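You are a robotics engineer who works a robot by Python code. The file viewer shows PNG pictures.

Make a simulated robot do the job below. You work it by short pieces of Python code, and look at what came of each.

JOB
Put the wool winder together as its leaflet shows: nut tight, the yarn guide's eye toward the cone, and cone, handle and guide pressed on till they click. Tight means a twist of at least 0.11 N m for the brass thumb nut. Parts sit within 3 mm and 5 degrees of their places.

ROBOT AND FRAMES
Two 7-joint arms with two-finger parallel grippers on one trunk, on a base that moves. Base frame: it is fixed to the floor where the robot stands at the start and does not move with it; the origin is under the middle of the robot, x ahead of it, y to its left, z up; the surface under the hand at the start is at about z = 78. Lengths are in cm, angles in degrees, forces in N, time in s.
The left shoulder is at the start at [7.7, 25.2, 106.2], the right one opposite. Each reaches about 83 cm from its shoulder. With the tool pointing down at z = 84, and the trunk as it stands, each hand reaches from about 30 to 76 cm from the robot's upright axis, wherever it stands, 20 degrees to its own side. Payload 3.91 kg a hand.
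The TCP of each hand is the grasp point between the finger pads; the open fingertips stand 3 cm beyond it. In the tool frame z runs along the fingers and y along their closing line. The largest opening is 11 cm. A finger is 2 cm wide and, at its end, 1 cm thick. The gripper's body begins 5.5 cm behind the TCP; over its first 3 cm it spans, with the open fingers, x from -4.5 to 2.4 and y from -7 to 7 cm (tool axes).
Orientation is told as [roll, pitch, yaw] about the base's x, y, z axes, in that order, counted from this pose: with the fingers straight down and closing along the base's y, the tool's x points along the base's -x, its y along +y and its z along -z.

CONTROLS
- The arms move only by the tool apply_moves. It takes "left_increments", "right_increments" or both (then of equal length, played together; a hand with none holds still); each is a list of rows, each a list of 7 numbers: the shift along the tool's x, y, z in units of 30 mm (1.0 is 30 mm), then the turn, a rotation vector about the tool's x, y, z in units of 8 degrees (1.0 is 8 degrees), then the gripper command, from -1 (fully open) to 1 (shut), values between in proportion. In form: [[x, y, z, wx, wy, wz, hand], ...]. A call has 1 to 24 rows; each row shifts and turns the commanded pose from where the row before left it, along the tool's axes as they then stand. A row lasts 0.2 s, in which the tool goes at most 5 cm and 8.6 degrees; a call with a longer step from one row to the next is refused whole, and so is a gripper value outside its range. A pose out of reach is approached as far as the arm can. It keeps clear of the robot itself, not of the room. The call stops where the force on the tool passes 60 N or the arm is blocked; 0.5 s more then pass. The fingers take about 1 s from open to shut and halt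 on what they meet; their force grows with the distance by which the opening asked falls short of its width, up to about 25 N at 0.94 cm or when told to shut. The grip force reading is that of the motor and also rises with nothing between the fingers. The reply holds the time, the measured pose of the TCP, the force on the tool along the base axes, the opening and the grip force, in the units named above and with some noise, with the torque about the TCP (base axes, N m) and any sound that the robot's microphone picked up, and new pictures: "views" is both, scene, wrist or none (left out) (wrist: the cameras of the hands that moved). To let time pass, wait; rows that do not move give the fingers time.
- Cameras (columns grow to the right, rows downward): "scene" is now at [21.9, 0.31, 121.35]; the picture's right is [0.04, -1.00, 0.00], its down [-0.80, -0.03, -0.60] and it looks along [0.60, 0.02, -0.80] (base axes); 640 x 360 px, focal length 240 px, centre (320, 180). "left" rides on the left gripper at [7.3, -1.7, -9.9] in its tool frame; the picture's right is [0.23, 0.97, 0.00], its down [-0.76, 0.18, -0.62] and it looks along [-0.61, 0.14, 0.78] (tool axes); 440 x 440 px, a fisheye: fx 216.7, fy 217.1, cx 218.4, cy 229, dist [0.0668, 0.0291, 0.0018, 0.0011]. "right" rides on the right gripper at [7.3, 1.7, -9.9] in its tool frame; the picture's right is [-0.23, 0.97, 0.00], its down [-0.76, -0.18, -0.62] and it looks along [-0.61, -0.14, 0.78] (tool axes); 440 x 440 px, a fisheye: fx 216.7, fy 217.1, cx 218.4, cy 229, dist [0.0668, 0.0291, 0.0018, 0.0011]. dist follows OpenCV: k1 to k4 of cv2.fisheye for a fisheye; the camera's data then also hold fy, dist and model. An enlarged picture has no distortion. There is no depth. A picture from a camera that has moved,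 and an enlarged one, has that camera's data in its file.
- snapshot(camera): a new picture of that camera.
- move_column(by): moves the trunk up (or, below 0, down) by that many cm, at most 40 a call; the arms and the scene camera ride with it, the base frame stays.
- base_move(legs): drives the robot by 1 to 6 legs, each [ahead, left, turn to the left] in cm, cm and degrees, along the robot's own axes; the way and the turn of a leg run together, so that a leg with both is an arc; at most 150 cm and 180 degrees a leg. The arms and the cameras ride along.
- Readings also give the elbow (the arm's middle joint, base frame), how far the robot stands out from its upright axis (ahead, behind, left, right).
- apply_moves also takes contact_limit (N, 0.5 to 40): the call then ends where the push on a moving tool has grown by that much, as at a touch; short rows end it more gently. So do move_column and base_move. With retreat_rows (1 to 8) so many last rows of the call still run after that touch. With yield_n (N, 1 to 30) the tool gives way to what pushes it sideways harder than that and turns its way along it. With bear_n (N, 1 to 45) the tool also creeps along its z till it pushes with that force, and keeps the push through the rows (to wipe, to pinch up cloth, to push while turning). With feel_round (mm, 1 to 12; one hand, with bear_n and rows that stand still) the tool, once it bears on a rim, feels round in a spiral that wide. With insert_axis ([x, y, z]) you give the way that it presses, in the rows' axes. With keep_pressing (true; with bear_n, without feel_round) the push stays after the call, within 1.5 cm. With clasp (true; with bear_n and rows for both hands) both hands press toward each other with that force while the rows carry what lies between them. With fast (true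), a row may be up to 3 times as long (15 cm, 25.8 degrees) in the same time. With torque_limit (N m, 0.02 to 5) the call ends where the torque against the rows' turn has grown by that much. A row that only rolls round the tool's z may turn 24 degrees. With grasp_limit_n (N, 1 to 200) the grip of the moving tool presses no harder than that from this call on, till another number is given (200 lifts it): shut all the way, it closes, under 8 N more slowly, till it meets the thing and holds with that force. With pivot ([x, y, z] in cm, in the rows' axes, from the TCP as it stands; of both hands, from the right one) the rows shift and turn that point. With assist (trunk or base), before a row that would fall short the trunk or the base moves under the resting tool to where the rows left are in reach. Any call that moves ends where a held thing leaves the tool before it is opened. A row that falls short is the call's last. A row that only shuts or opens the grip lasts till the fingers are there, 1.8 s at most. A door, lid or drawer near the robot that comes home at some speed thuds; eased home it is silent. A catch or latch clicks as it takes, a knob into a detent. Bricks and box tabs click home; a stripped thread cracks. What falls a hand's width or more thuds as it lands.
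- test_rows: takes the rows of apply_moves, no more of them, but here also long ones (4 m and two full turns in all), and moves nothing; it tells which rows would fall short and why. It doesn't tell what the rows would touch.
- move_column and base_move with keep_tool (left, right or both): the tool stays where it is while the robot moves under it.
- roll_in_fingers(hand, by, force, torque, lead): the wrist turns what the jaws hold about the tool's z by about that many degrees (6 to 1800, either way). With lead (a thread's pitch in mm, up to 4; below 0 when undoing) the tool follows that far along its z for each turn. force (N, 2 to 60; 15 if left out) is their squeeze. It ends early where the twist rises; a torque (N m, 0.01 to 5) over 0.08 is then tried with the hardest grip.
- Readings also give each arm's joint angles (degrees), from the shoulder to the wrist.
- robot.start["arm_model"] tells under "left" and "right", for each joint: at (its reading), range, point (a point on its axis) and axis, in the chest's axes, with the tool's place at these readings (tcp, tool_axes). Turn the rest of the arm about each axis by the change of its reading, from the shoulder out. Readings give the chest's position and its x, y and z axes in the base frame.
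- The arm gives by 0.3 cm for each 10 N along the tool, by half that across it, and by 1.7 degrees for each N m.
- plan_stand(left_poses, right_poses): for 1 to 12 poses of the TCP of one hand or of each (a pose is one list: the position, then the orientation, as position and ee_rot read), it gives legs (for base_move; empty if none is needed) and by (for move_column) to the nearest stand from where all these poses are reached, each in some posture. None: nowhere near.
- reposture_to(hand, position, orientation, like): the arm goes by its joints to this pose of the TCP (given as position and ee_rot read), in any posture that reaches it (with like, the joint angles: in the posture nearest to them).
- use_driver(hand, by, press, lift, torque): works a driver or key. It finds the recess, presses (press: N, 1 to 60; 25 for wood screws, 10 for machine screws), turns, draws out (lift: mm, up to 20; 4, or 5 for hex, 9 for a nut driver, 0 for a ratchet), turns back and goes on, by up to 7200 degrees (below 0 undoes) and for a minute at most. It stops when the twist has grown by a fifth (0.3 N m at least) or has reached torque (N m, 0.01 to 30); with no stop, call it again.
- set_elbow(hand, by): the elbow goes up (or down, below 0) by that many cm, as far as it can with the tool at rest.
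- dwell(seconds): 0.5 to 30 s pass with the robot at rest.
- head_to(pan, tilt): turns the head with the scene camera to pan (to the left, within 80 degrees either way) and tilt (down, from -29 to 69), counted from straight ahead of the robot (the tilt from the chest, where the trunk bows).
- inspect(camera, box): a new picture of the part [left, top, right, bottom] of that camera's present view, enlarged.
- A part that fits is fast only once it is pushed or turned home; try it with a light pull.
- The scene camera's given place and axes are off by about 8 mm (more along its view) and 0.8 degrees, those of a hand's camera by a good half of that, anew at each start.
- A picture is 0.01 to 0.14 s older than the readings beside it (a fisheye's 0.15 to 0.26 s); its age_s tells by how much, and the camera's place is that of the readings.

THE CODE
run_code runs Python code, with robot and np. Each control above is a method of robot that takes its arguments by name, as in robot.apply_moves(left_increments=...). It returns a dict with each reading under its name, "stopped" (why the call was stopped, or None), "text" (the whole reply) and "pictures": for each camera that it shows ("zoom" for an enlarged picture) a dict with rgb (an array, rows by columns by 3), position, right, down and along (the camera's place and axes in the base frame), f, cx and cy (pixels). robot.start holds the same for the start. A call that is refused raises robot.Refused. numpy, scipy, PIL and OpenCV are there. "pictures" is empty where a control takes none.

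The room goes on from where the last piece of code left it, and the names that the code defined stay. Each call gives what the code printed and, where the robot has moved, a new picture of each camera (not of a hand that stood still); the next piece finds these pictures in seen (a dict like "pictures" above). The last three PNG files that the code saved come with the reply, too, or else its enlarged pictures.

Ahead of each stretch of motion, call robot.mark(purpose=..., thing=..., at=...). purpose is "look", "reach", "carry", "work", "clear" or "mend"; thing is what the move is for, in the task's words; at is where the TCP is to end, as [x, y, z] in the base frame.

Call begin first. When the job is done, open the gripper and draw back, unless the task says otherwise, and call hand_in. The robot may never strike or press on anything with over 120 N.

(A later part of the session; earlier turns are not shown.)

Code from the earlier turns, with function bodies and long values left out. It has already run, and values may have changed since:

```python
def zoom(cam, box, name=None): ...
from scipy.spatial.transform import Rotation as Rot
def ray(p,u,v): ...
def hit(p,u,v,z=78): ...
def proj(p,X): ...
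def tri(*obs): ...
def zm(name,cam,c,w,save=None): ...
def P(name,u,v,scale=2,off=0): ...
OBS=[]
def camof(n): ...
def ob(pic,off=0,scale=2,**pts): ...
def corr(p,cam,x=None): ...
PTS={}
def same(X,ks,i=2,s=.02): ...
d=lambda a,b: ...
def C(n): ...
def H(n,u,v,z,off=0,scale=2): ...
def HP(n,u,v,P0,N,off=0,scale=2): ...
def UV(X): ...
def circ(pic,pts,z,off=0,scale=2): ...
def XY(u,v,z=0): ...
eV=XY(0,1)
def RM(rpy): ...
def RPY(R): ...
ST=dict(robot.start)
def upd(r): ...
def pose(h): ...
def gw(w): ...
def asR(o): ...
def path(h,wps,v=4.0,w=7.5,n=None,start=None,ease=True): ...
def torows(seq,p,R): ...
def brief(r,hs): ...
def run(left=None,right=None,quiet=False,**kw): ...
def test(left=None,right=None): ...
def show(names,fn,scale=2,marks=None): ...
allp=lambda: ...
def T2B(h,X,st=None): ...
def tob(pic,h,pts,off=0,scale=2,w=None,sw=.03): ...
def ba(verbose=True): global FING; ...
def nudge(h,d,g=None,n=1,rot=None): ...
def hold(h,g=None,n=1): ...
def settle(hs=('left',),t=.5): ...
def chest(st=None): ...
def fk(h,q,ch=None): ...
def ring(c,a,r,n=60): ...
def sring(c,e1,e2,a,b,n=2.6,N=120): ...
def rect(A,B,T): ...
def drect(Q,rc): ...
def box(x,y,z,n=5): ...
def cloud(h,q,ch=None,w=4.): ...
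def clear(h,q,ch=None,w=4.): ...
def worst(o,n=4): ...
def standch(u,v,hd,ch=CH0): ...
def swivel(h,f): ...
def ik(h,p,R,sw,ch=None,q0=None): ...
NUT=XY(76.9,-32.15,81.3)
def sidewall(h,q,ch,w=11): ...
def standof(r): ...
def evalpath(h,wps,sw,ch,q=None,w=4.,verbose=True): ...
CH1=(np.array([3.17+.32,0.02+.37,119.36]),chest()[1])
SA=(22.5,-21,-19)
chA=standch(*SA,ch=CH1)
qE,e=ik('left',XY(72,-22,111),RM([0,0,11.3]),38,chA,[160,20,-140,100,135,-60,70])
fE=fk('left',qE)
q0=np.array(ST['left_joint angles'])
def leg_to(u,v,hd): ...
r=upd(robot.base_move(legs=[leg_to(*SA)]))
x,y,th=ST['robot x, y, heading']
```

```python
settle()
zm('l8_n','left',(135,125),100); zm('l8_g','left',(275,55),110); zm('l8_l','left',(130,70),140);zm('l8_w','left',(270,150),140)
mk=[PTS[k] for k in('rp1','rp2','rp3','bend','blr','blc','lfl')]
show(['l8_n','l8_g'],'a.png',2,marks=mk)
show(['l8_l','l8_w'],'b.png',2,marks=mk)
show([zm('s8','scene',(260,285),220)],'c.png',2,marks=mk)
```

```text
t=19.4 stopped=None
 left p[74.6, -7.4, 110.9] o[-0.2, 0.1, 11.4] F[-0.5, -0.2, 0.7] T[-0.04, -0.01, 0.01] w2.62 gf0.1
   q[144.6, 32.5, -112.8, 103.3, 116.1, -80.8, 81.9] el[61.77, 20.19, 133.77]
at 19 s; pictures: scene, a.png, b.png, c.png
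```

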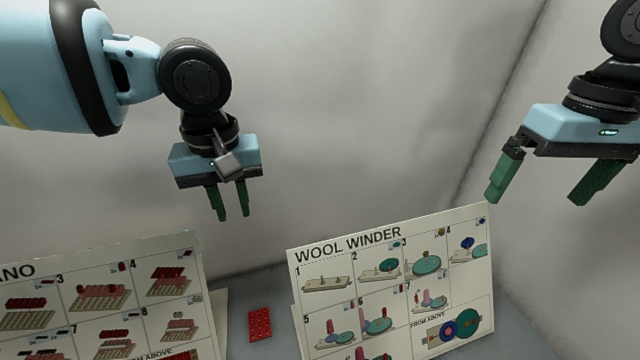

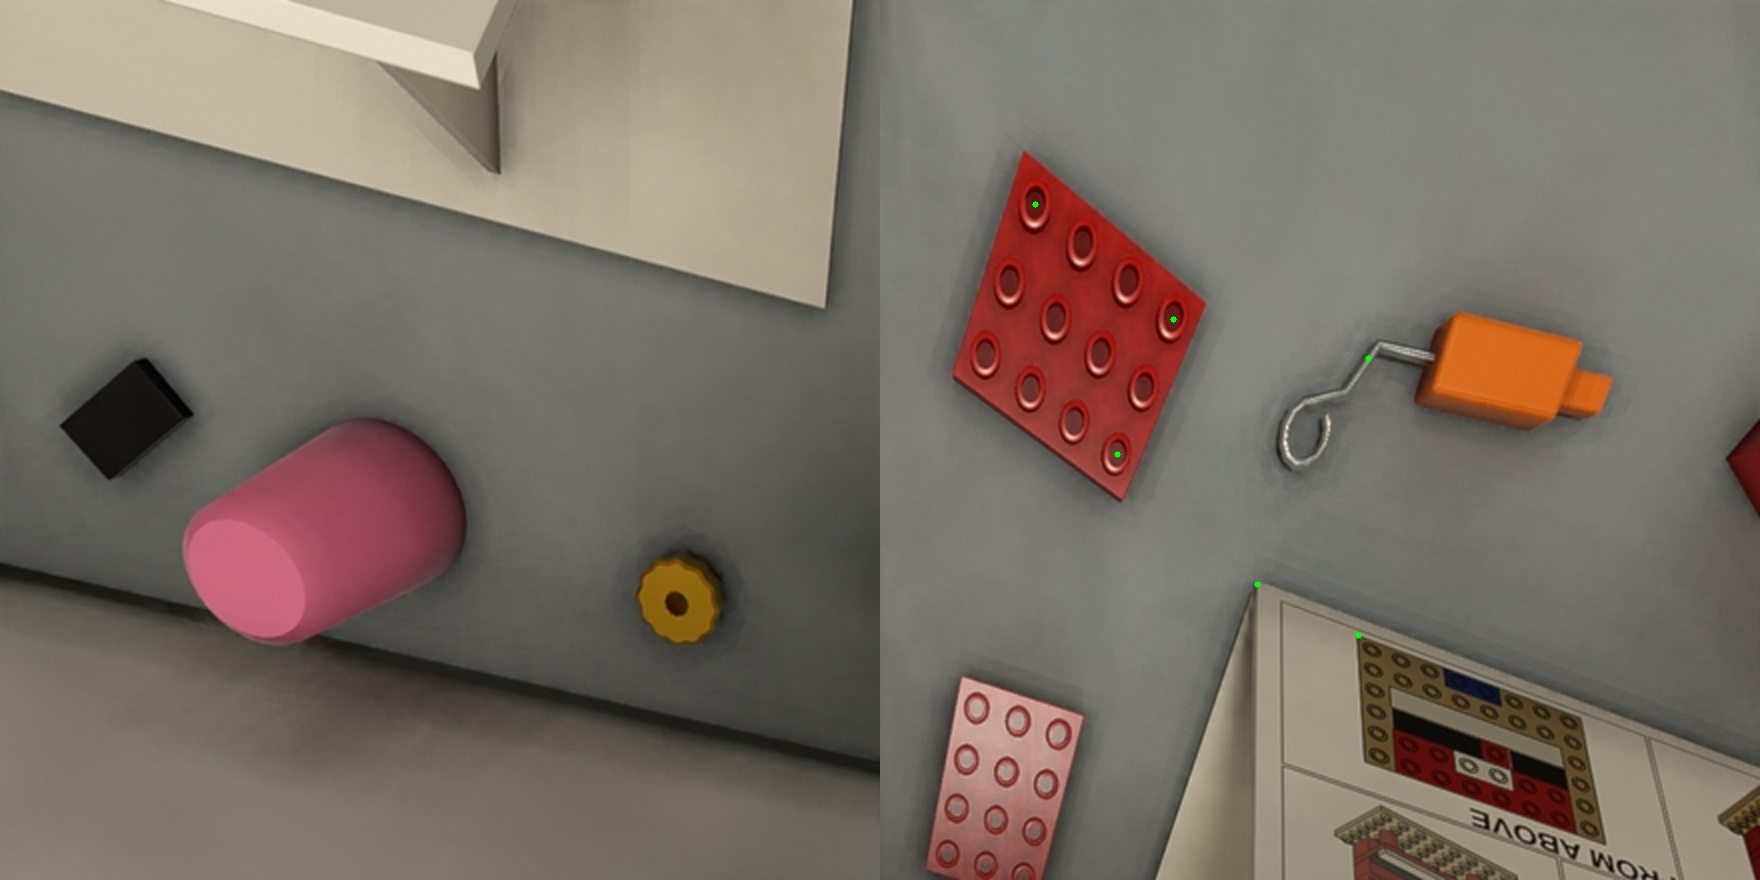

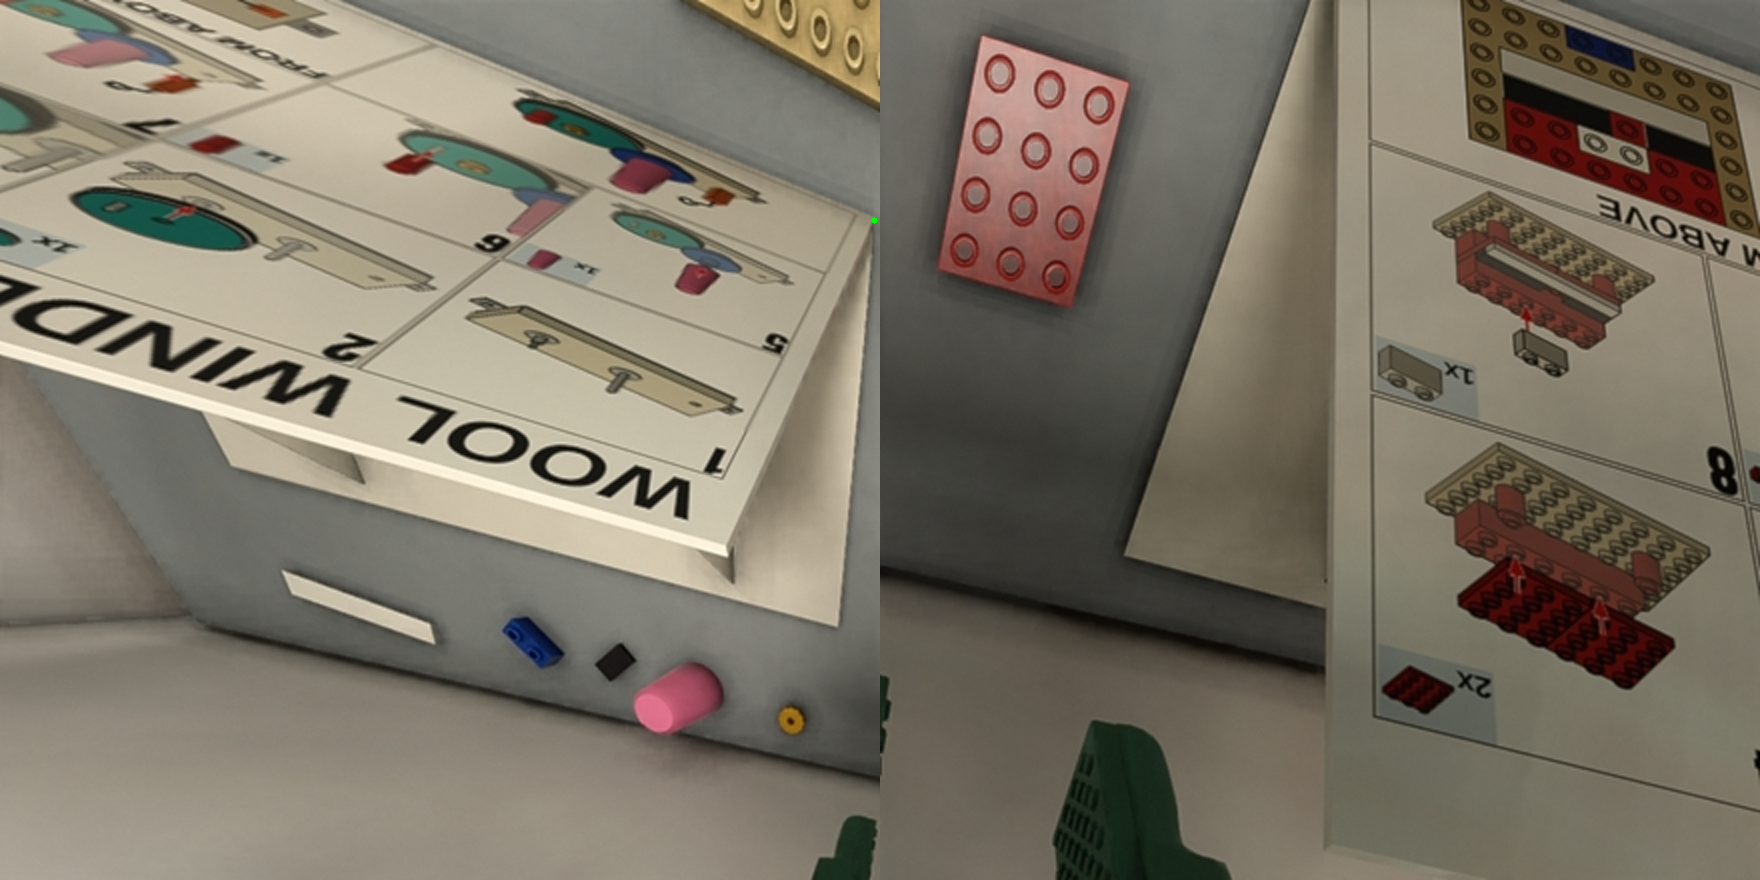

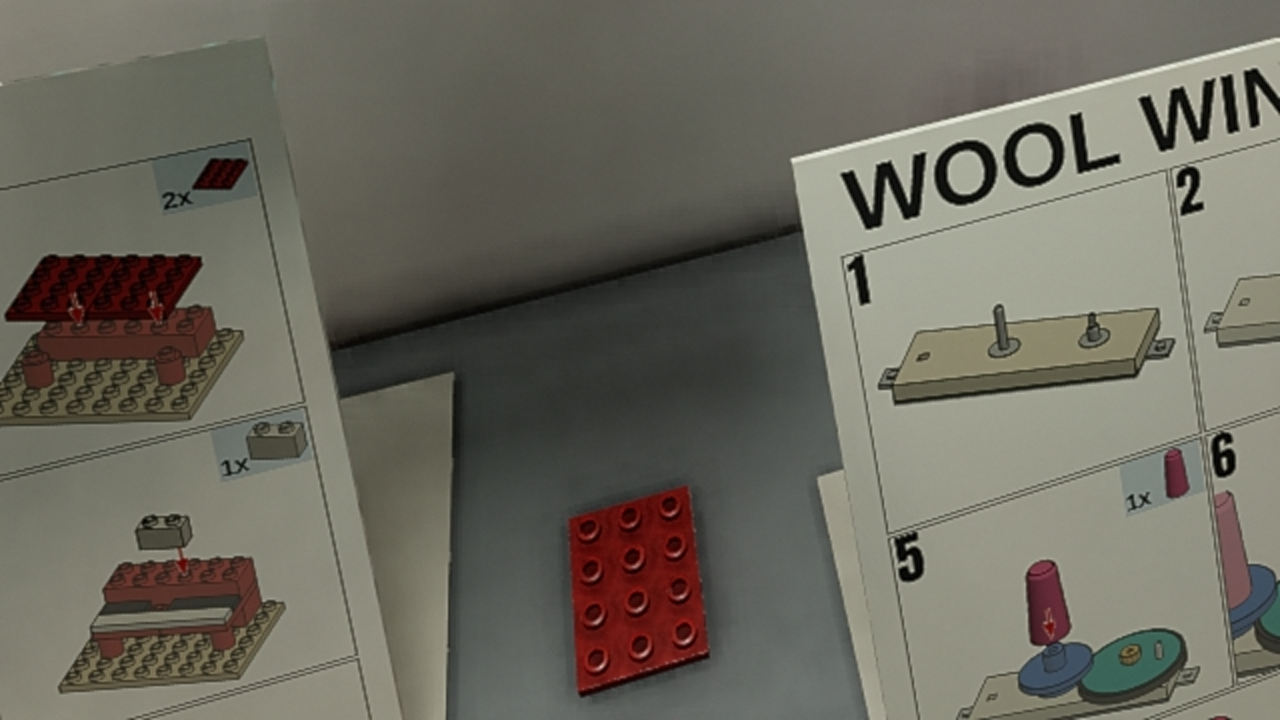

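```python
ob('l8_g',880,rp1=(1173,318),rp2=(1035,204),rp3=(1117,454),bend=(1380,346),blr=(1259,583),blc=(1359,637))
ob('l8_n',nut=(676,603),wtl=(478,55),foot=(825,308)); ob('s_nut',nut=(284,382)); ob('s_lf',wtl=(395,63),foot=(236,479)); ob('s8',wtl=(791,160),foot=(817,478),btr=(266,40),q1=(588,527),q2=(684,632),bfoot=(454,373))
ob('l8_w',880,btr=(1328,845),q1=(1056,276),q2=(1000,73),bfoot=(1125,555))
OBS[:]=[o for o in OBS if not(o[0]=='bend' and o[1]=='l_guide')]
ob('l_guide',880,bend=(1141,427)); ob('r_guide',880,bend=(1284,447))
ba(['nut','wtl','btr','foot','bend','post2top','w2','sq','q1'])
for k in('nut','wtl','btr','foot','bfoot'): print(k,UV(PTS[k]))
S1=H('l8_n',500,173,78.3);print('strut',UV(S1),UV(HP('l8_n',380,62,S1,eV)),UV(H('l8_n',497,55,78.3)))
print('edge',UV(H('l8_n',0,563,78)),UV(H('l8_n',880,762,78)))
c,r,e=circ('l8_n',[(360,418),(420,435),(455,475),(467,520),(455,560)],78);print('cone base',UV(np.r_[c,78]),r,e)
for z in(85,86,87,88,89):
    c,r,e=circ('l8_n',[(228,519),(187,555),(215,615),(268,638),(305,600),(280,542)],z);print('cone top',UV(np.r_[c,z]),r)
print(circ('l8_n',[(678,556),(637,598),(680,644),(720,607)],PTS['nut'][2]))
```

```text
scene [ 0.17  0.43  0.12 -0.62  1.04 -0.22] [0.06 0.06 0.05 0.07 0.07 0.03]
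left [ 0.11 -0.03 -0.34 -0.51  0.15  0.17] [0.02 0.04 0.06 0.05 0.04 0.04]
right [ 0.04 -0.23 -0.07 -0.15  0.01  0.09] [0.03 0.05 0.07 0.08 0.07 0.05]
fing [0.97 0.08 2.93] [ 0.54  0.01  0.01  0.09 -0.01] res [-0.2 -0.5  0.6 -0.4 -0.   0.4 -0.3  0.1 -0.3 -0.5 -0.9 -0.7  1.4 -0.1 -0.8  0.9 -0.6  0.5 -0.  -1.6 -1.4  1.6 -0.6  0.7 -0.7  0.8]
rms 0.5287763542653565 bad [('bend', 'r_guide', array([1.5, 3.1]))]
bend [54.58 -2.28 78.87] [0.04 0.03 0.08]
btr [ 75.33   0.16 104.37] [0.11 0.11 0.16]
foot [ 73.3  -14.9   78.37] [0.06 0.05 0.15]
nut [ 81.71 -16.5   79.62] [0.07 0.05 0.11]
post2top [37.71  8.75 82.86] [0.03 0.04 0.09]
q1 [71.81 -6.01 79.4 ] [0.07 0.06 0.23]
sq [34.67 24.21 80.13] [0.04 0.05 0.08]
w2 [37.69  8.75 80.32] [0.04 0.04 0.09]
wtl [ 69.12 -15.68 104.61] [0.03 0.03 0.08]
nut [ 76.89 -32.19  79.62]
wtl [ 64.7  -28.92 104.61]
btr [ 73.9  -14.61 104.37]
foot [ 68.96 -28.98  78.37]
bfoot [ 78.02 -14.74  78.46]
strut [ 68.   -37.26  78.3 ] [ 66.07 -37.26  85.38] [ 65.7  -37.25  78.3 ]
edge [ 80.8  -52.05  78.  ] [ 80.79 -25.91  78.  ]
cone base [ 76.41 -40.61  78.  ] 2.062 [-0.    0.01  0.   -0.01  0.01]
cone top [ 77.09 -41.51  85.  ] 1.388
cone top [ 76.73 -41.01  86.  ] 1.35
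cone top [ 76.37 -40.51  87.  ] 1.311
cone top [ 76.   -40.01  88.  ] 1.273
cone top [ 75.64 -39.51  89.  ] 1.235
(array([ 81.62, -16.47]), np.float64(1.196), array([ 0.01, -0.01,  0.01, -0.01]))
at 19 s; pictures: none, as the robot has not moved
```

```python
zm('r8_c','right',(205,250),70);zm('l8_c','left',(85,115),60);zm('s8_c','scene',(505,100),330 if 0 else 260)
show(['r8_c','l8_c'],'a.png');show(['s8_c'],'b.png')
```

```text
at 19 s; pictures: a.png, b.png
```

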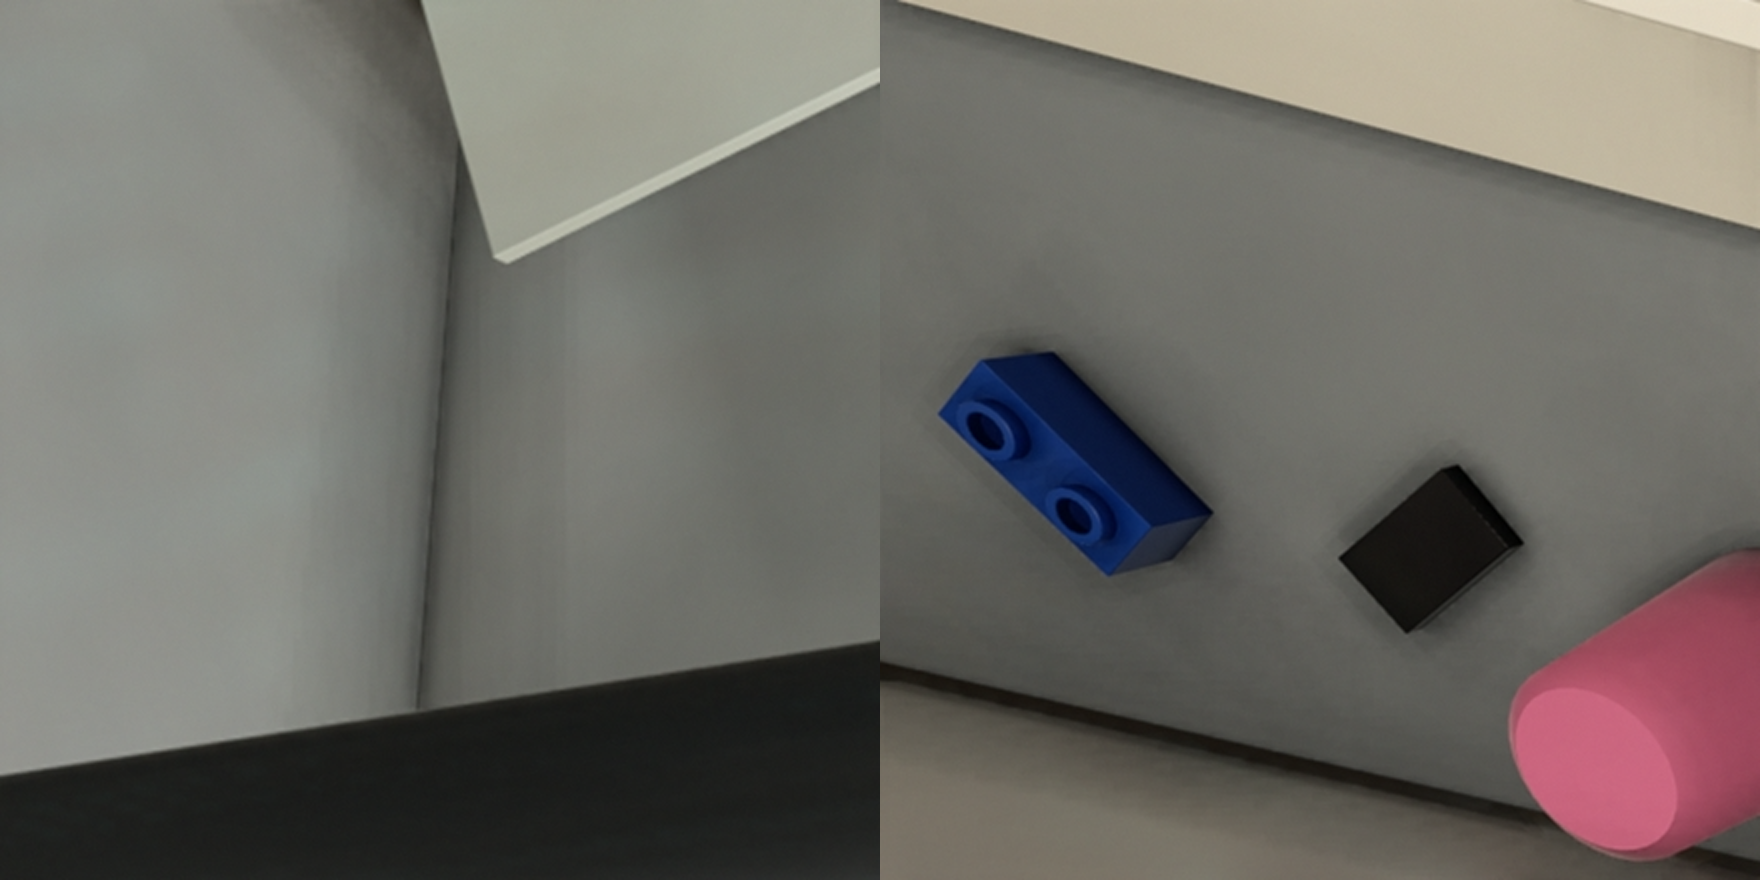

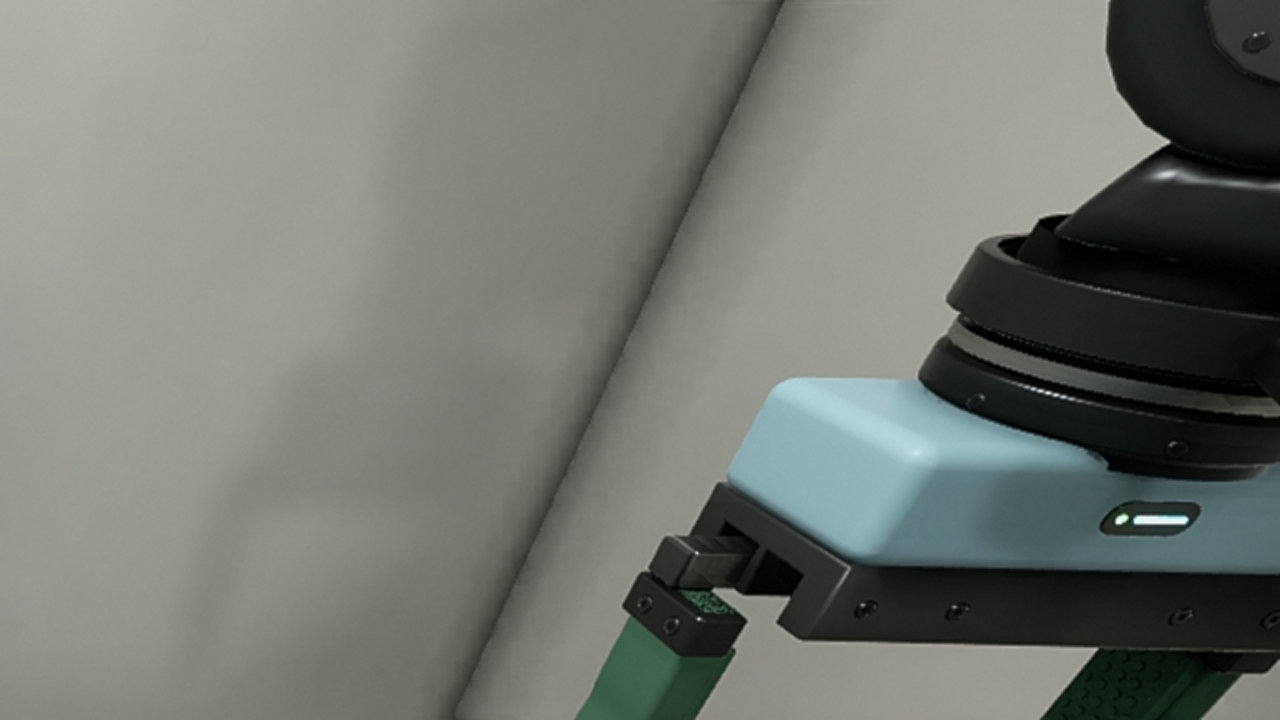

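```python
def vline(obs):
    A=[];b=[]
    for n,u,v in obs:
        o,d=ray(*((C(n),)+P(n,u,v)[1:]));o=UV(o);d=UV(d);nn=np.array([-d[1],d[0]]);nn/=np.linalg.norm(nn);A.append(nn);b.append(nn@o[:2])
    s=np.linalg.lstsq(np.array(A),np.array(b),rcond=None)[0];return s,np.array(A)@s-b
print(vline([('r8_c',459,155),('r8_c',418,705),('s8_c',783,2),('s8_c',456,712),('l8_l',2,625),('l8_l',150,616),('s_lf',1075,15)]))
for vw in(39.8,40.2): print(UV(HP('s_cl',384,0,XY(0,vw),eV)))
print('left wall',UV(H('s_lowl',836,498,0)),UV(H('l_base',574,292,0)),'right',UV(H('s_low',572,324,0)), 'table',UV(H('s_cl',801,459,78)),UV(H('l8_l',205,626,78)))
```

```text
(array([ 80.77, -83.32]), array([-0.14, -0.08,  0.04,  0.07, -0.1 , -0.08,  0.27]))
[80.95 39.8  88.56]
[81.49 40.2  88.26]
left wall [47.73 40.13  0.  ] [23.08 40.44  0.  ] right [ 47.34 -84.     0.  ] table [80.98 39.09 78.  ] [ 80.93 -80.44  78.  ]
at 19 s; pictures: none, as the robot has not moved
```

```python
p2=np.array([43.57,-11.41,86.46]);R2=RM([0.1,0.2,-2.9])
def toolhit(pic,u,v,ax,val,off=0,st=(p2,R2),scale=2):
    p0,R=st;return R.T@(HP(pic,u,v,p0+R[:,ax]*val,R[:,ax],off,scale)-p0) if scale==2 else None
for q in((1305,312),(1222,268),(1400,300)): print('box',toolhit('r2_a',*q,0,-4.5,880))
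for q in((1110,232),(1170,262)): print('housing',toolhit('r2_a',*q,0,-2.3,880))
# camera cube corners seen from the right hand and the scene camera
for a,b in (((1343,322),(940,640)),((1545,110),(835,683)),((1612,180),(800,565)),((1430,205),(925,560)),((1490,272),(905,515))):
    X,e=tri((C('r2_b'),)+P('r2_b',*a,off=880)[1:],(C('s2_h'),)+P('s2_h',*b)[1:]);print(R2.T@(X-p2),e)
A=np.array([[.23,.97,0],[-.76,.18,-.62],[-.61,.14,.78]])
cube=np.array([[7.3,-1.7,-9.9]+np.array([a*1.4,b*1.4,c])@A for a in(-1,1) for b in(-1,1) for c in(-.2,-2.8)]);print(cube)
show(['r2_b'],'a.png',2,marks=[p2+c@R2.T for c in cube]);show(['s2_h'],'b.png',2,marks=[p2+c@R2.T for c in cube])
```

```text
box [-4.5  -1.12 -9.06]
box [-4.5  -0.99 -5.4 ]
box [-4.5   0.92 -9.27]
housing [-2.3  -5.32 -7.13]
housing [-2.3  -5.28 -9.85]
[  8.1   -3.89 -10.79] [0.396, 0.396]
[  9.88  -1.59 -11.55] [0.041, 0.041]
[  8.46  -0.81 -12.81] [0.036, 0.036]
[  8.44  -3.4  -12.34] [0.564, 0.564]
[  7.57  -2.61 -13.1 ] [0.029, 0.029]
[[  8.16  -3.34  -9.19]
 [  9.75  -3.7  -11.22]
 [  6.04  -2.83 -10.92]
 [  7.62  -3.2  -12.95]
 [  8.81  -0.62  -9.19]
 [ 10.39  -0.99 -11.22]
 [  6.68  -0.12 -10.92]
 [  8.27  -0.48 -12.95]]
at 19 s; pictures: a.png, b.png
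```

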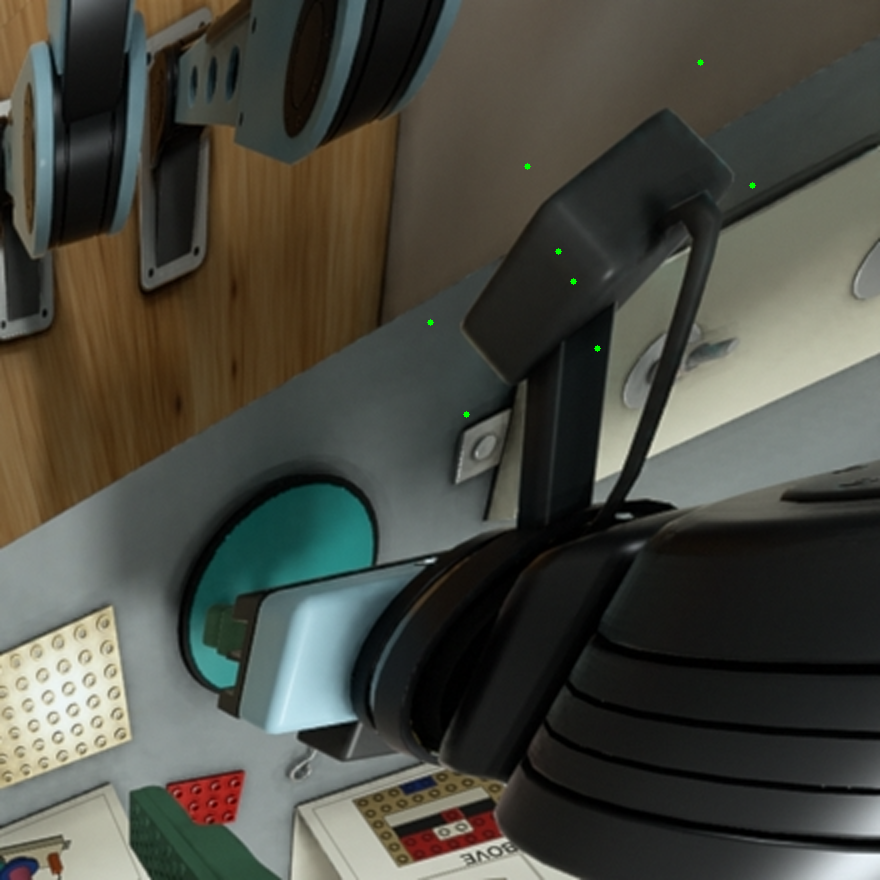

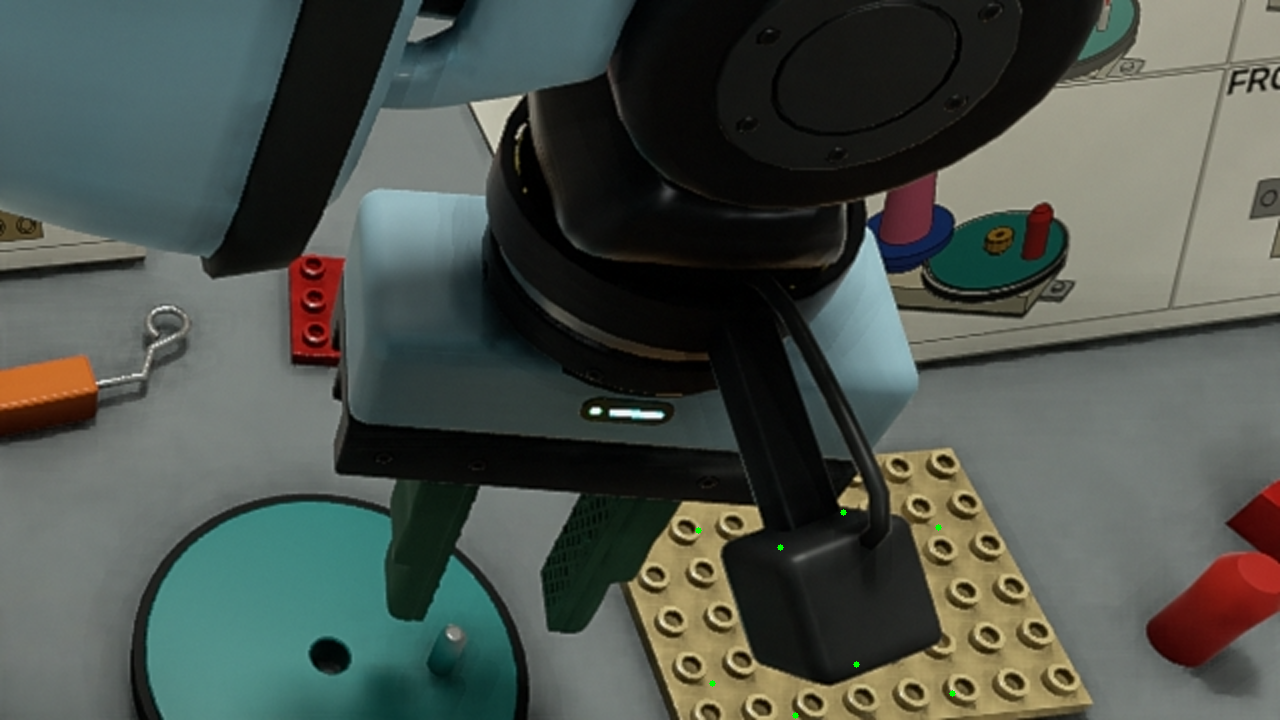

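```python
WALL=80.9
LEAF=dict(winder=rect([50.1,-29.2,78.3],[50.3,-71.2,78.3],[65.0,-28.9,104.55]),brick=rect([59.0,-14.3,78.3],[59.95,27.8,78.3],[74.0,-14.6,104.4]),strut=rect([68,-37.25,78.3],[60,-37.25,78.3-2.2],[62.2,-37.25,99.6]))
def cloud(h,q,ch=None,w=4.):
    f=fk(h,q,ch);P_,A=f['P'],f['A'];W=P_[5];a4=A[4]*np.sign(A[4]@(P_[4]-W));e1=A[5];e2=np.cross(a4,e1)
    parts={}
    parts['fore']=np.vstack([sring(W+a4*s,e1,e2,a*k,a*k,2.8,48) for s,a in((4,3.),(6,3.),(7.5,5.3),(8.3,5.9),(9,6.1),(10,5.85),(11.5,5.6),(13,5.4),(14.5,5.15),(16,4.9),(18,4.4),(20,4.),(22,4.6),(24,4.8),(26,5)) for k in(1,.6,.25)])
    parts['wrist']=np.vstack([ring(W+e1*s,e1,rr,24) for s,rr in((-3.3,2.9),(-2.8,3.3),(0,3.3),(2.8,3.3),(3.3,2.9))]+[ring(f['tcp']-f['R'][:,2]*s,f['R'][:,2],3.6,24) for s in(11,13,15)])
    cb=cube*[1,1 if h=='left' else -1,1]; cb=np.vstack([cb]+[(a+b)/2 for a in cb for b in cb])
    g=np.vstack([box((-2.4,2.4),(-5.4,5.4),(-10.5,-5.5)),box((-4.5,-2),(-1.5,1.5),(-9.5,-5.4),3),box((-1,1),(-w/2-1.6,w/2+1.6),(-6,3)),cb,box((3,7.5),(-2,2),(-13.5,-11.5),3)])
    parts['hand']=f['tcp']+g@f['R'].T
    E=P_[3];S=P_[1]
    parts['elbow']=np.vstack([ring(E+A[3]*s,A[3],6.3,24) for s in(-5,0,5)])
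    parts['upper']=np.vstack([ring(S+(E-S)*t,E-S,6.5,16) for t in np.linspace(0,1,8)])
    return parts,f
def RT(pit,yw=0): return Rot.from_euler('z',11.3+yw,degrees=True).as_matrix()@RM([0,pit,0])
def fkpose(h):
    f=fk(h,ST[h+'_joint angles']);print('fk err',f['tcp']-ST[h+'_position'],'swivel',round(swivel(h,f),1),'uv',UV(ST[h+'_position']),worst(clear(h,ST[h+'_joint angles'],w=ST[h+'_width']),6))
fkpose('left')
WP=[(73.5,-21.8,103,-2,0),(74.5,-22,97,-3,0),(75.2,-22.5,92,-4,0),(75.7,-25,88.5,-5,0),(76,-29,86,-6,0),(76.3,-32.15,84.3,-6.5,0),(76.4,-32.15,81.3,-6.5,0)]
for sw in(40,52,66,78):
    print(sw);Q=evalpath('left',WP,sw,None)
```

```text
fk err [-0.05 -0.03  0.05] swivel 66.6 uv [ 71.7  -21.87 110.9 ] {'fore-wall': 4.5, 'hand-wall': 4.8, 'wrist-wall': 5.6, 'hand-brick': 5.8, 'hand-winder': 7.8, 'elbow-wall': 8.4}
40
(73.5, -21.8, 103) 0.0 [ 154.   20. -141.  104.  126.  -54.   73.] {'hand-wall': 3.1, 'hand-brick': 3.6, 'wrist-wall': 4.1, 'fore-wall': 4.3}
(74.5, -22, 97) 0.0 [ 146.   19. -143.  103.  118.  -49.   77.] {'hand-brick': 2.0, 'hand-wall': 2.2, 'fore-wall': 3.1, 'wrist-wall': 3.4}
(75.2, -22.5, 92) 0.0 [ 139.   17. -144.  100.  112.  -45.   81.] {'hand-wall': 1.6, 'fore-wall': 2.4, 'hand-brick': 2.5, 'hand-winder': 2.8}
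(75.7, -25, 88.5) 0.0 [ 134.   13. -143.   94.  109.  -44.   84.] {'hand-wall': 1.2, 'fore-wall': 2.0, 'wrist-wall': 2.6, 'hand-winder': 2.8}
(76, -29, 86) 0.0 [ 128.    6. -142.   86.  110.  -44.   85.] {'hand-wall': 1.0, 'fore-wall': 2.1, 'wrist-wall': 2.5, 'hand-winder': 3.7}
(76.3, -32.15, 84.3) 0.0 [ 124.    1. -141.   79.  112.  -45.   83.] {'hand-wall': 0.7, 'hand-strut': 2.2, 'fore-wall': 2.2, 'wrist-wall': 2.3}
(76.4, -32.15, 81.3) 0.0 [ 120.    0. -142.   75.  110.  -43.   83.] {'hand-wall': 0.6, 'hand-strut': 1.7, 'fore-wall': 2.1, 'wrist-wall': 2.2}
52
(73.5, -21.8, 103) 0.0 [ 147.   26. -131.  104.  116.  -63.   79.] {'hand-wall': 3.1, 'hand-brick': 3.6, 'fore-wall': 3.7, 'wrist-wall': 4.2}
(74.5, -22, 97) 0.0 [ 140.   25. -132.  103.  108.  -58.   82.] {'hand-brick': 2.0, 'hand-wall': 2.2, 'fore-wall': 2.6, 'wrist-wall': 3.4}
(75.2, -22.5, 92) 0.0 [ 133.   23. -133.  100.  102.  -54.   85.] {'hand-wall': 1.6, 'fore-wall': 2.0, 'hand-brick': 2.5, 'hand-winder': 2.8}
(75.7, -25, 88.5) 0.0 [ 128.   19. -133.   94.   99.  -52.   87.] {'hand-wall': 1.2, 'fore-wall': 1.6, 'wrist-wall': 2.6, 'hand-winder': 2.8}
(76, -29, 86) 0.0 [ 123.   12. -132.   86.   99.  -52.   88.] {'hand-wall': 1.0, 'fore-wall': 1.6, 'wrist-wall': 2.5, 'fore-brick': 3.5}
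(76.3, -32.15, 84.3) 0.0 [ 119.    7. -131.   79.  101.  -52.   86.] {'hand-wall': 0.7, 'fore-wall': 1.7, 'hand-strut': 2.2, 'wrist-wall': 2.3}
(76.4, -32.15, 81.3) 0.0 [ 116.    5. -132.   75.   99.  -50.   86.] {'hand-wall': 0.6, 'fore-wall': 1.7, 'hand-strut': 1.7, 'wrist-wall': 2.2}
66
(73.5, -21.8, 103) 0.0 [ 137.   32. -117.  104.  106.  -73.   84.] {'fore-wall': 3.0, 'hand-wall': 3.1, 'hand-brick': 3.6, 'wrist-wall': 4.2}
(74.5, -22, 97) 0.0 [ 130.   31. -119.  103.   99.  -69.   85.] {'hand-brick': 2.0, 'fore-wall': 2.2, 'hand-wall': 2.2, 'wrist-wall': 3.4}
(75.2, -22.5, 92) 0.0 [ 124.   30. -120.  100.   93.  -65.   87.] {'hand-wall': 1.6, 'fore-wall': 1.6, 'hand-brick': 2.5, 'hand-winder': 2.8}
(75.7, -25, 88.5) 0.0 [ 119.   25. -120.   94.   90.  -63.   88.] {'hand-wall': 1.2, 'fore-wall': 1.4, 'fore-brick': 1.6, 'wrist-wall': 2.6}
(76, -29, 86) 0.0 [ 115.   17. -119.   86.   89.  -62.   89.] {'hand-wall': 1.0, 'fore-wall': 1.4, 'fore-brick': 1.9, 'wrist-wall': 2.5}
(76.3, -32.15, 84.3) 0.0 [ 112.   12. -119.   79.   90.  -61.   87.] {'hand-wall': 0.7, 'fore-wall': 1.5, 'hand-strut': 2.2, 'wrist-wall': 2.3}
(76.4, -32.15, 81.3) 0.0 [ 109.   10. -120.   75.   88.  -59.   87.] {'hand-wall': 0.6, 'fore-brick': 1.2, 'fore-wall': 1.5, 'hand-strut': 1.7}
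78
(73.5, -21.8, 103) 0.0 [ 127.   35. -103.  104.   99.  -83.   86.] {'fore-wall': 2.7, 'hand-wall': 3.1, 'hand-brick': 3.6, 'wrist-wall': 4.2}
(74.5, -22, 97) 0.0 [ 120.   35. -105.  103.   91.  -78.   86.] {'fore-wall': 2.0, 'hand-brick': 2.0, 'hand-wall': 2.2, 'wrist-wall': 3.4}
(75.2, -22.5, 92) 0.0 [ 114.   33. -107.  100.   86.  -75.   87.] {'hand-wall': 1.6, 'fore-wall': 1.6, 'hand-brick': 2.5, 'hand-winder': 2.8}
(75.7, -25, 88.5) 0.0 [ 110.   28. -107.   94.   82.  -72.   87.] {'fore-brick': 0.4, 'hand-wall': 1.2, 'fore-wall': 1.4, 'wrist-wall': 2.6}
(76, -29, 86) 0.0 [ 107.   21. -108.   86.   81.  -70.   88.] {'fore-brick': 0.4, 'hand-wall': 1.0, 'fore-wall': 1.4, 'wrist-wall': 2.5}
(76.3, -32.15, 84.3) 0.0 [ 105.   14. -108.   79.   81.  -69.   87.] {'hand-wall': 0.7, 'fore-brick': 0.9, 'fore-wall': 1.5, 'hand-strut': 2.2}
(76.4, -32.15, 81.3) 0.0 [ 102.   13. -109.   75.   79.  -67.   86.] {'fore-brick': 0.1, 'hand-wall': 0.6, 'fore-wall': 1.5, 'hand-strut': 1.7}
at 19 s; pictures: none, as the robot has not moved
```

```python
rows=path('left',[(XY(73.5,-22.2,103),RT(-2),gw(3.4)),(XY(74.6,-22.6,95),RT(-3.5),gw(4.0))],v=3.0)
test(left=rows)
r=run(left=rows); fkpose('left')
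```

```text
every row is in reach
t=21.6 stopped=None
 left p[77.69, -7.66, 95.18] o[0.1, -3.6, 11.2] F[1.2, -0.1, 1.0] T[0.01, 0.03, 0.0] w4.01 gf0.1
   q[128.3, 28.6, -121.5, 101.1, 97.7, -64.9, 86.1] el[65.48, 18.13, 126.67]
 left joints allow a turn about the tool's z of: [250.0, -90.0]
fk err [-0.11  0.07 -0.11] swivel 63.3 uv [ 74.68 -22.73  95.18] {'hand-wall': 2.1, 'fore-wall': 2.2, 'hand-brick': 2.7, 'hand-winder': 2.7, 'wrist-wall': 3.4, 'wrist-brick': 4.8}
at 22 s; pictures: scene, left
```

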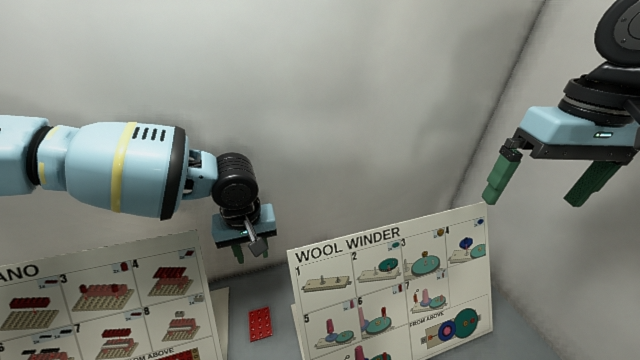

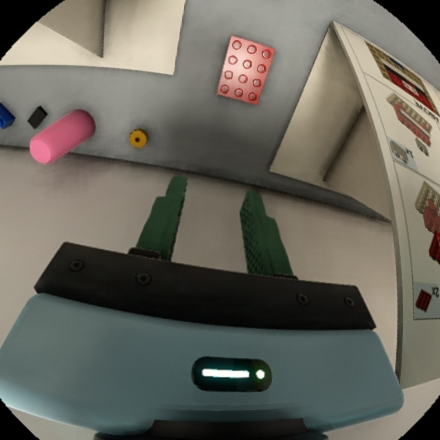

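```python
r=upd(robot.set_elbow(hand='left',by=6)); brief(r,['left']); fkpose('left')
zm('l9_n','left',(100,135),130)
show(['l9_n'],'a.png',2,marks=[PTS['nut'],PTS['foot'],XY(76.4,-40.57,87)])
```

```text
t=22.8 stopped=None
 left p[77.64, -7.57, 95.08] o[0.1, -3.5, 11.2] F[-0.2, -0.9, -0.4] T[-0.03, -0.02, -0.02] w4.01 gf0.0
   q[141.5, 19.4, -139.4, 101.6, 112.3, -50.1, 81.5] el[64.58, 13.84, 132.24]
fk err [ 0.01 -0.05 -0.07] swivel 43.9 uv [ 74.65 -22.64  95.08] {'hand-wall': 2.1, 'hand-winder': 2.7, 'hand-brick': 2.7, 'fore-wall': 2.7, 'wrist-wall': 3.4, 'wrist-brick': 4.8}
at 23 s; pictures: scene, a.png
```

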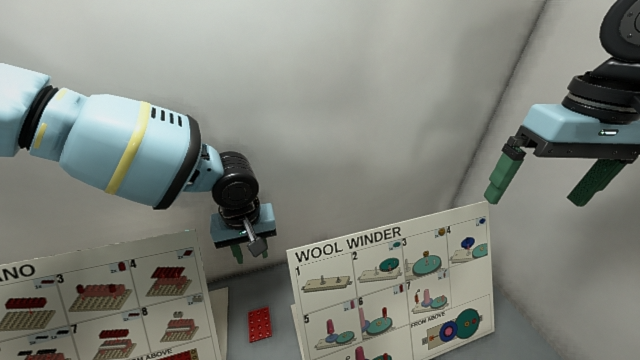

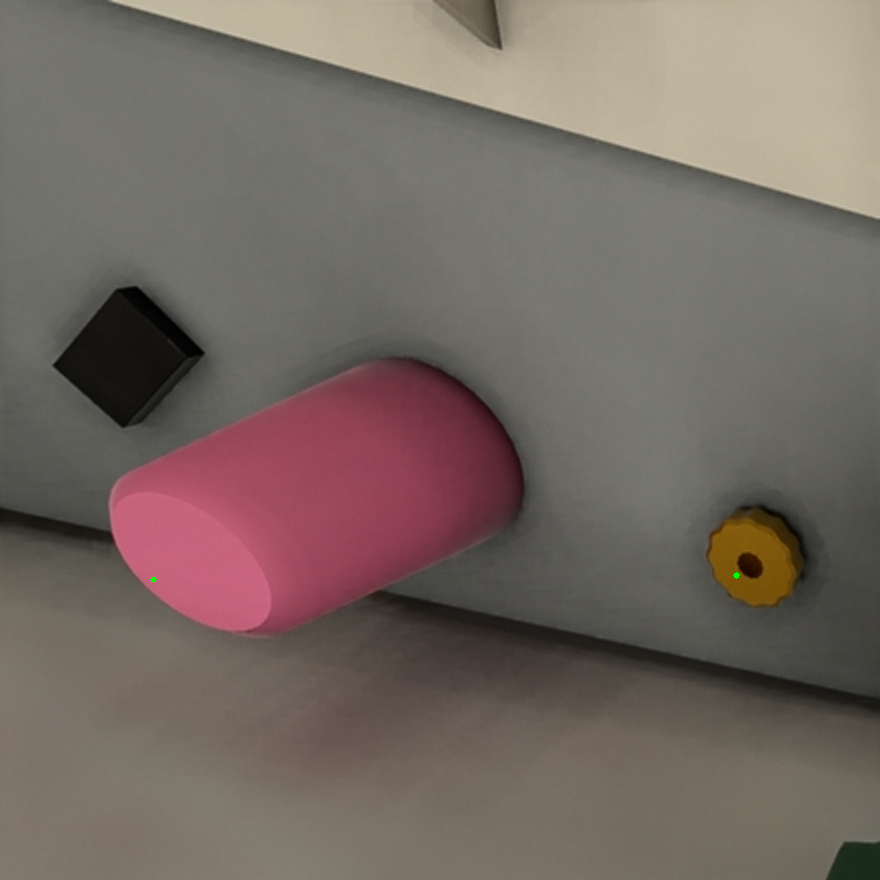

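```python
rows=path('left',[(XY(75.2,-23,91.5),RT(-4.3),None),(XY(75.6,-25.5,88.3),RT(-5.2),None),(XY(75.9,-29.3,85.8),RT(-6),None),(XY(76.1,-32.15,84.0),RT(-6.5),None)],v=2.0)
test(left=rows)
r=run(left=rows); settle(); fkpose('left')
zm('l10_n','left',(215,170),90); zm('l10_c','left',(110,180),140)
show(['l10_n','l10_c'],'a.png',2,marks=[PTS['nut'],PTS['foot'],XY(76.4,-40.57,87)])
```

```text
every row is in reach
t=25.2 stopped=None
 left p[80.91, -16.46, 84.15] o[0.0, -6.3, 11.4] F[0.3, 0.1, -0.2] T[-0.01, 0.03, -0.04] w4.01 gf0.0
   q[115.6, 9.9, -124.3, 79.1, 94.0, -57.4, 87.6] el[68.18, 7.51, 118.81]
 left joints allow a turn about the tool's z of: [260.0, -90.0]
t=25.7 stopped=None
 left p[80.9, -16.44, 84.14] o[-0.1, -6.3, 11.4] F[-0.1, 0.4, 0.3] T[0.02, -0.02, 0.0] w4.01 gf0.0
   q[115.6, 10.0, -124.4, 79.2, 94.0, -57.3, 87.7] el[68.04, 7.81, 118.81]
fk err [ 0.05  0.07 -0.05] swivel 60.1 uv [ 76.11 -31.97  84.14] {'hand-wall': 0.8, 'fore-wall': 1.6, 'hand-strut': 2.2, 'wrist-wall': 2.4, 'fore-brick': 3.1, 'fore-winder': 4.8}
at 26 s; pictures: scene, left, a.png
```

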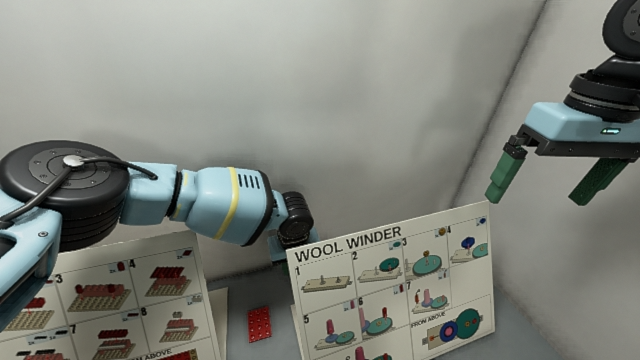

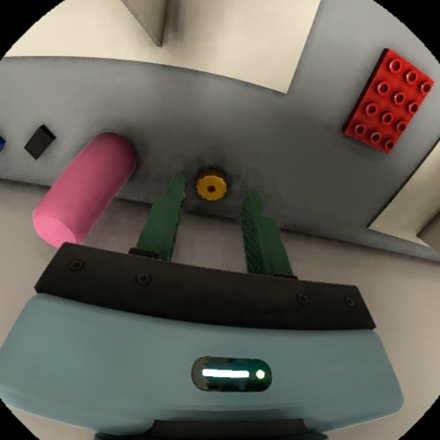

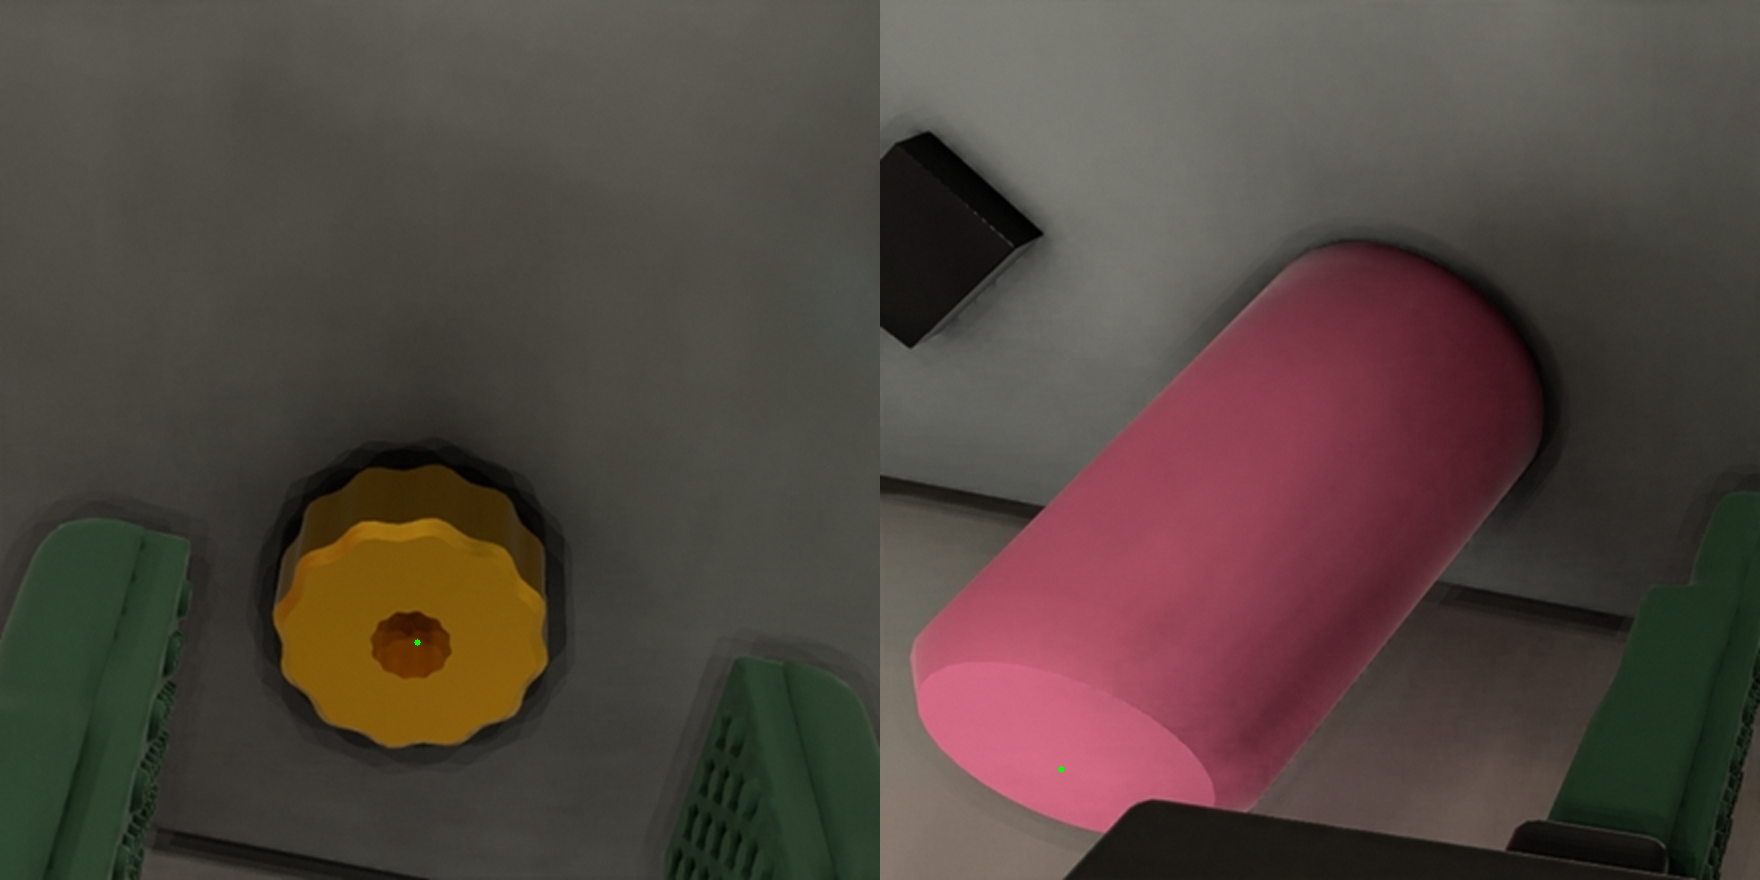

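```python
nutv=H('l10_n',411,645,79.6);print(UV(nutv))
tg=XY(UV(nutv)[0]-.45,UV(nutv)[1],81.4)
d=tg-pose('left')[0];print(d)
r=run(left=nudge('left',d,gw(3.3),n=4),contact_limit=4)
if not r['stopped']:
    r=run(left=hold('left',1.0))
fkpose('left')
zm('l11_n','left',(215,195),90); show(['l11_n'],'a.png',2,marks=[PTS['nut']])
```

```text
[ 76.95 -32.23  79.6 ]
[ 0.43 -0.18 -2.74]
t=27.2 stopped=None
 left p[81.3, -16.8, 81.12] o[0.0, -6.3, 11.3] F[0.5, 0.2, -0.7] T[-0.01, -0.01, 0.01] w3.3 gf0.0
   q[111.7, 8.4, -124.7, 75.0, 92.5, -56.0, 86.6] el[68.08, 6.46, 116.39]
 left joints allow a turn about the tool's z of: [250.0, -90.0]
t=27.8 stopped=None
 left p[81.25, -16.56, 81.21] o[0.0, -6.3, 11.3] F[-0.1, 0.8, 0.4] T[0.01, -0.01, 0.01] w2.19 gf25.3
   q[111.7, 8.6, -124.7, 75.1, 92.5, -56.0, 86.6] el[67.88, 6.49, 116.99]
 left joints allow a turn about the tool's z of: [250.0, -90.0]
fk err [ 0.01  0.03 -0.05] swivel 60.8 uv [ 76.43 -32.16  81.21] {'hand-wall': 0.6, 'fore-wall': 1.4, 'fore-brick': 1.6, 'hand-strut': 1.7, 'wrist-wall': 2.1, 'fore-winder': 3.6}
at 28 s; pictures: scene, left, a.png
```

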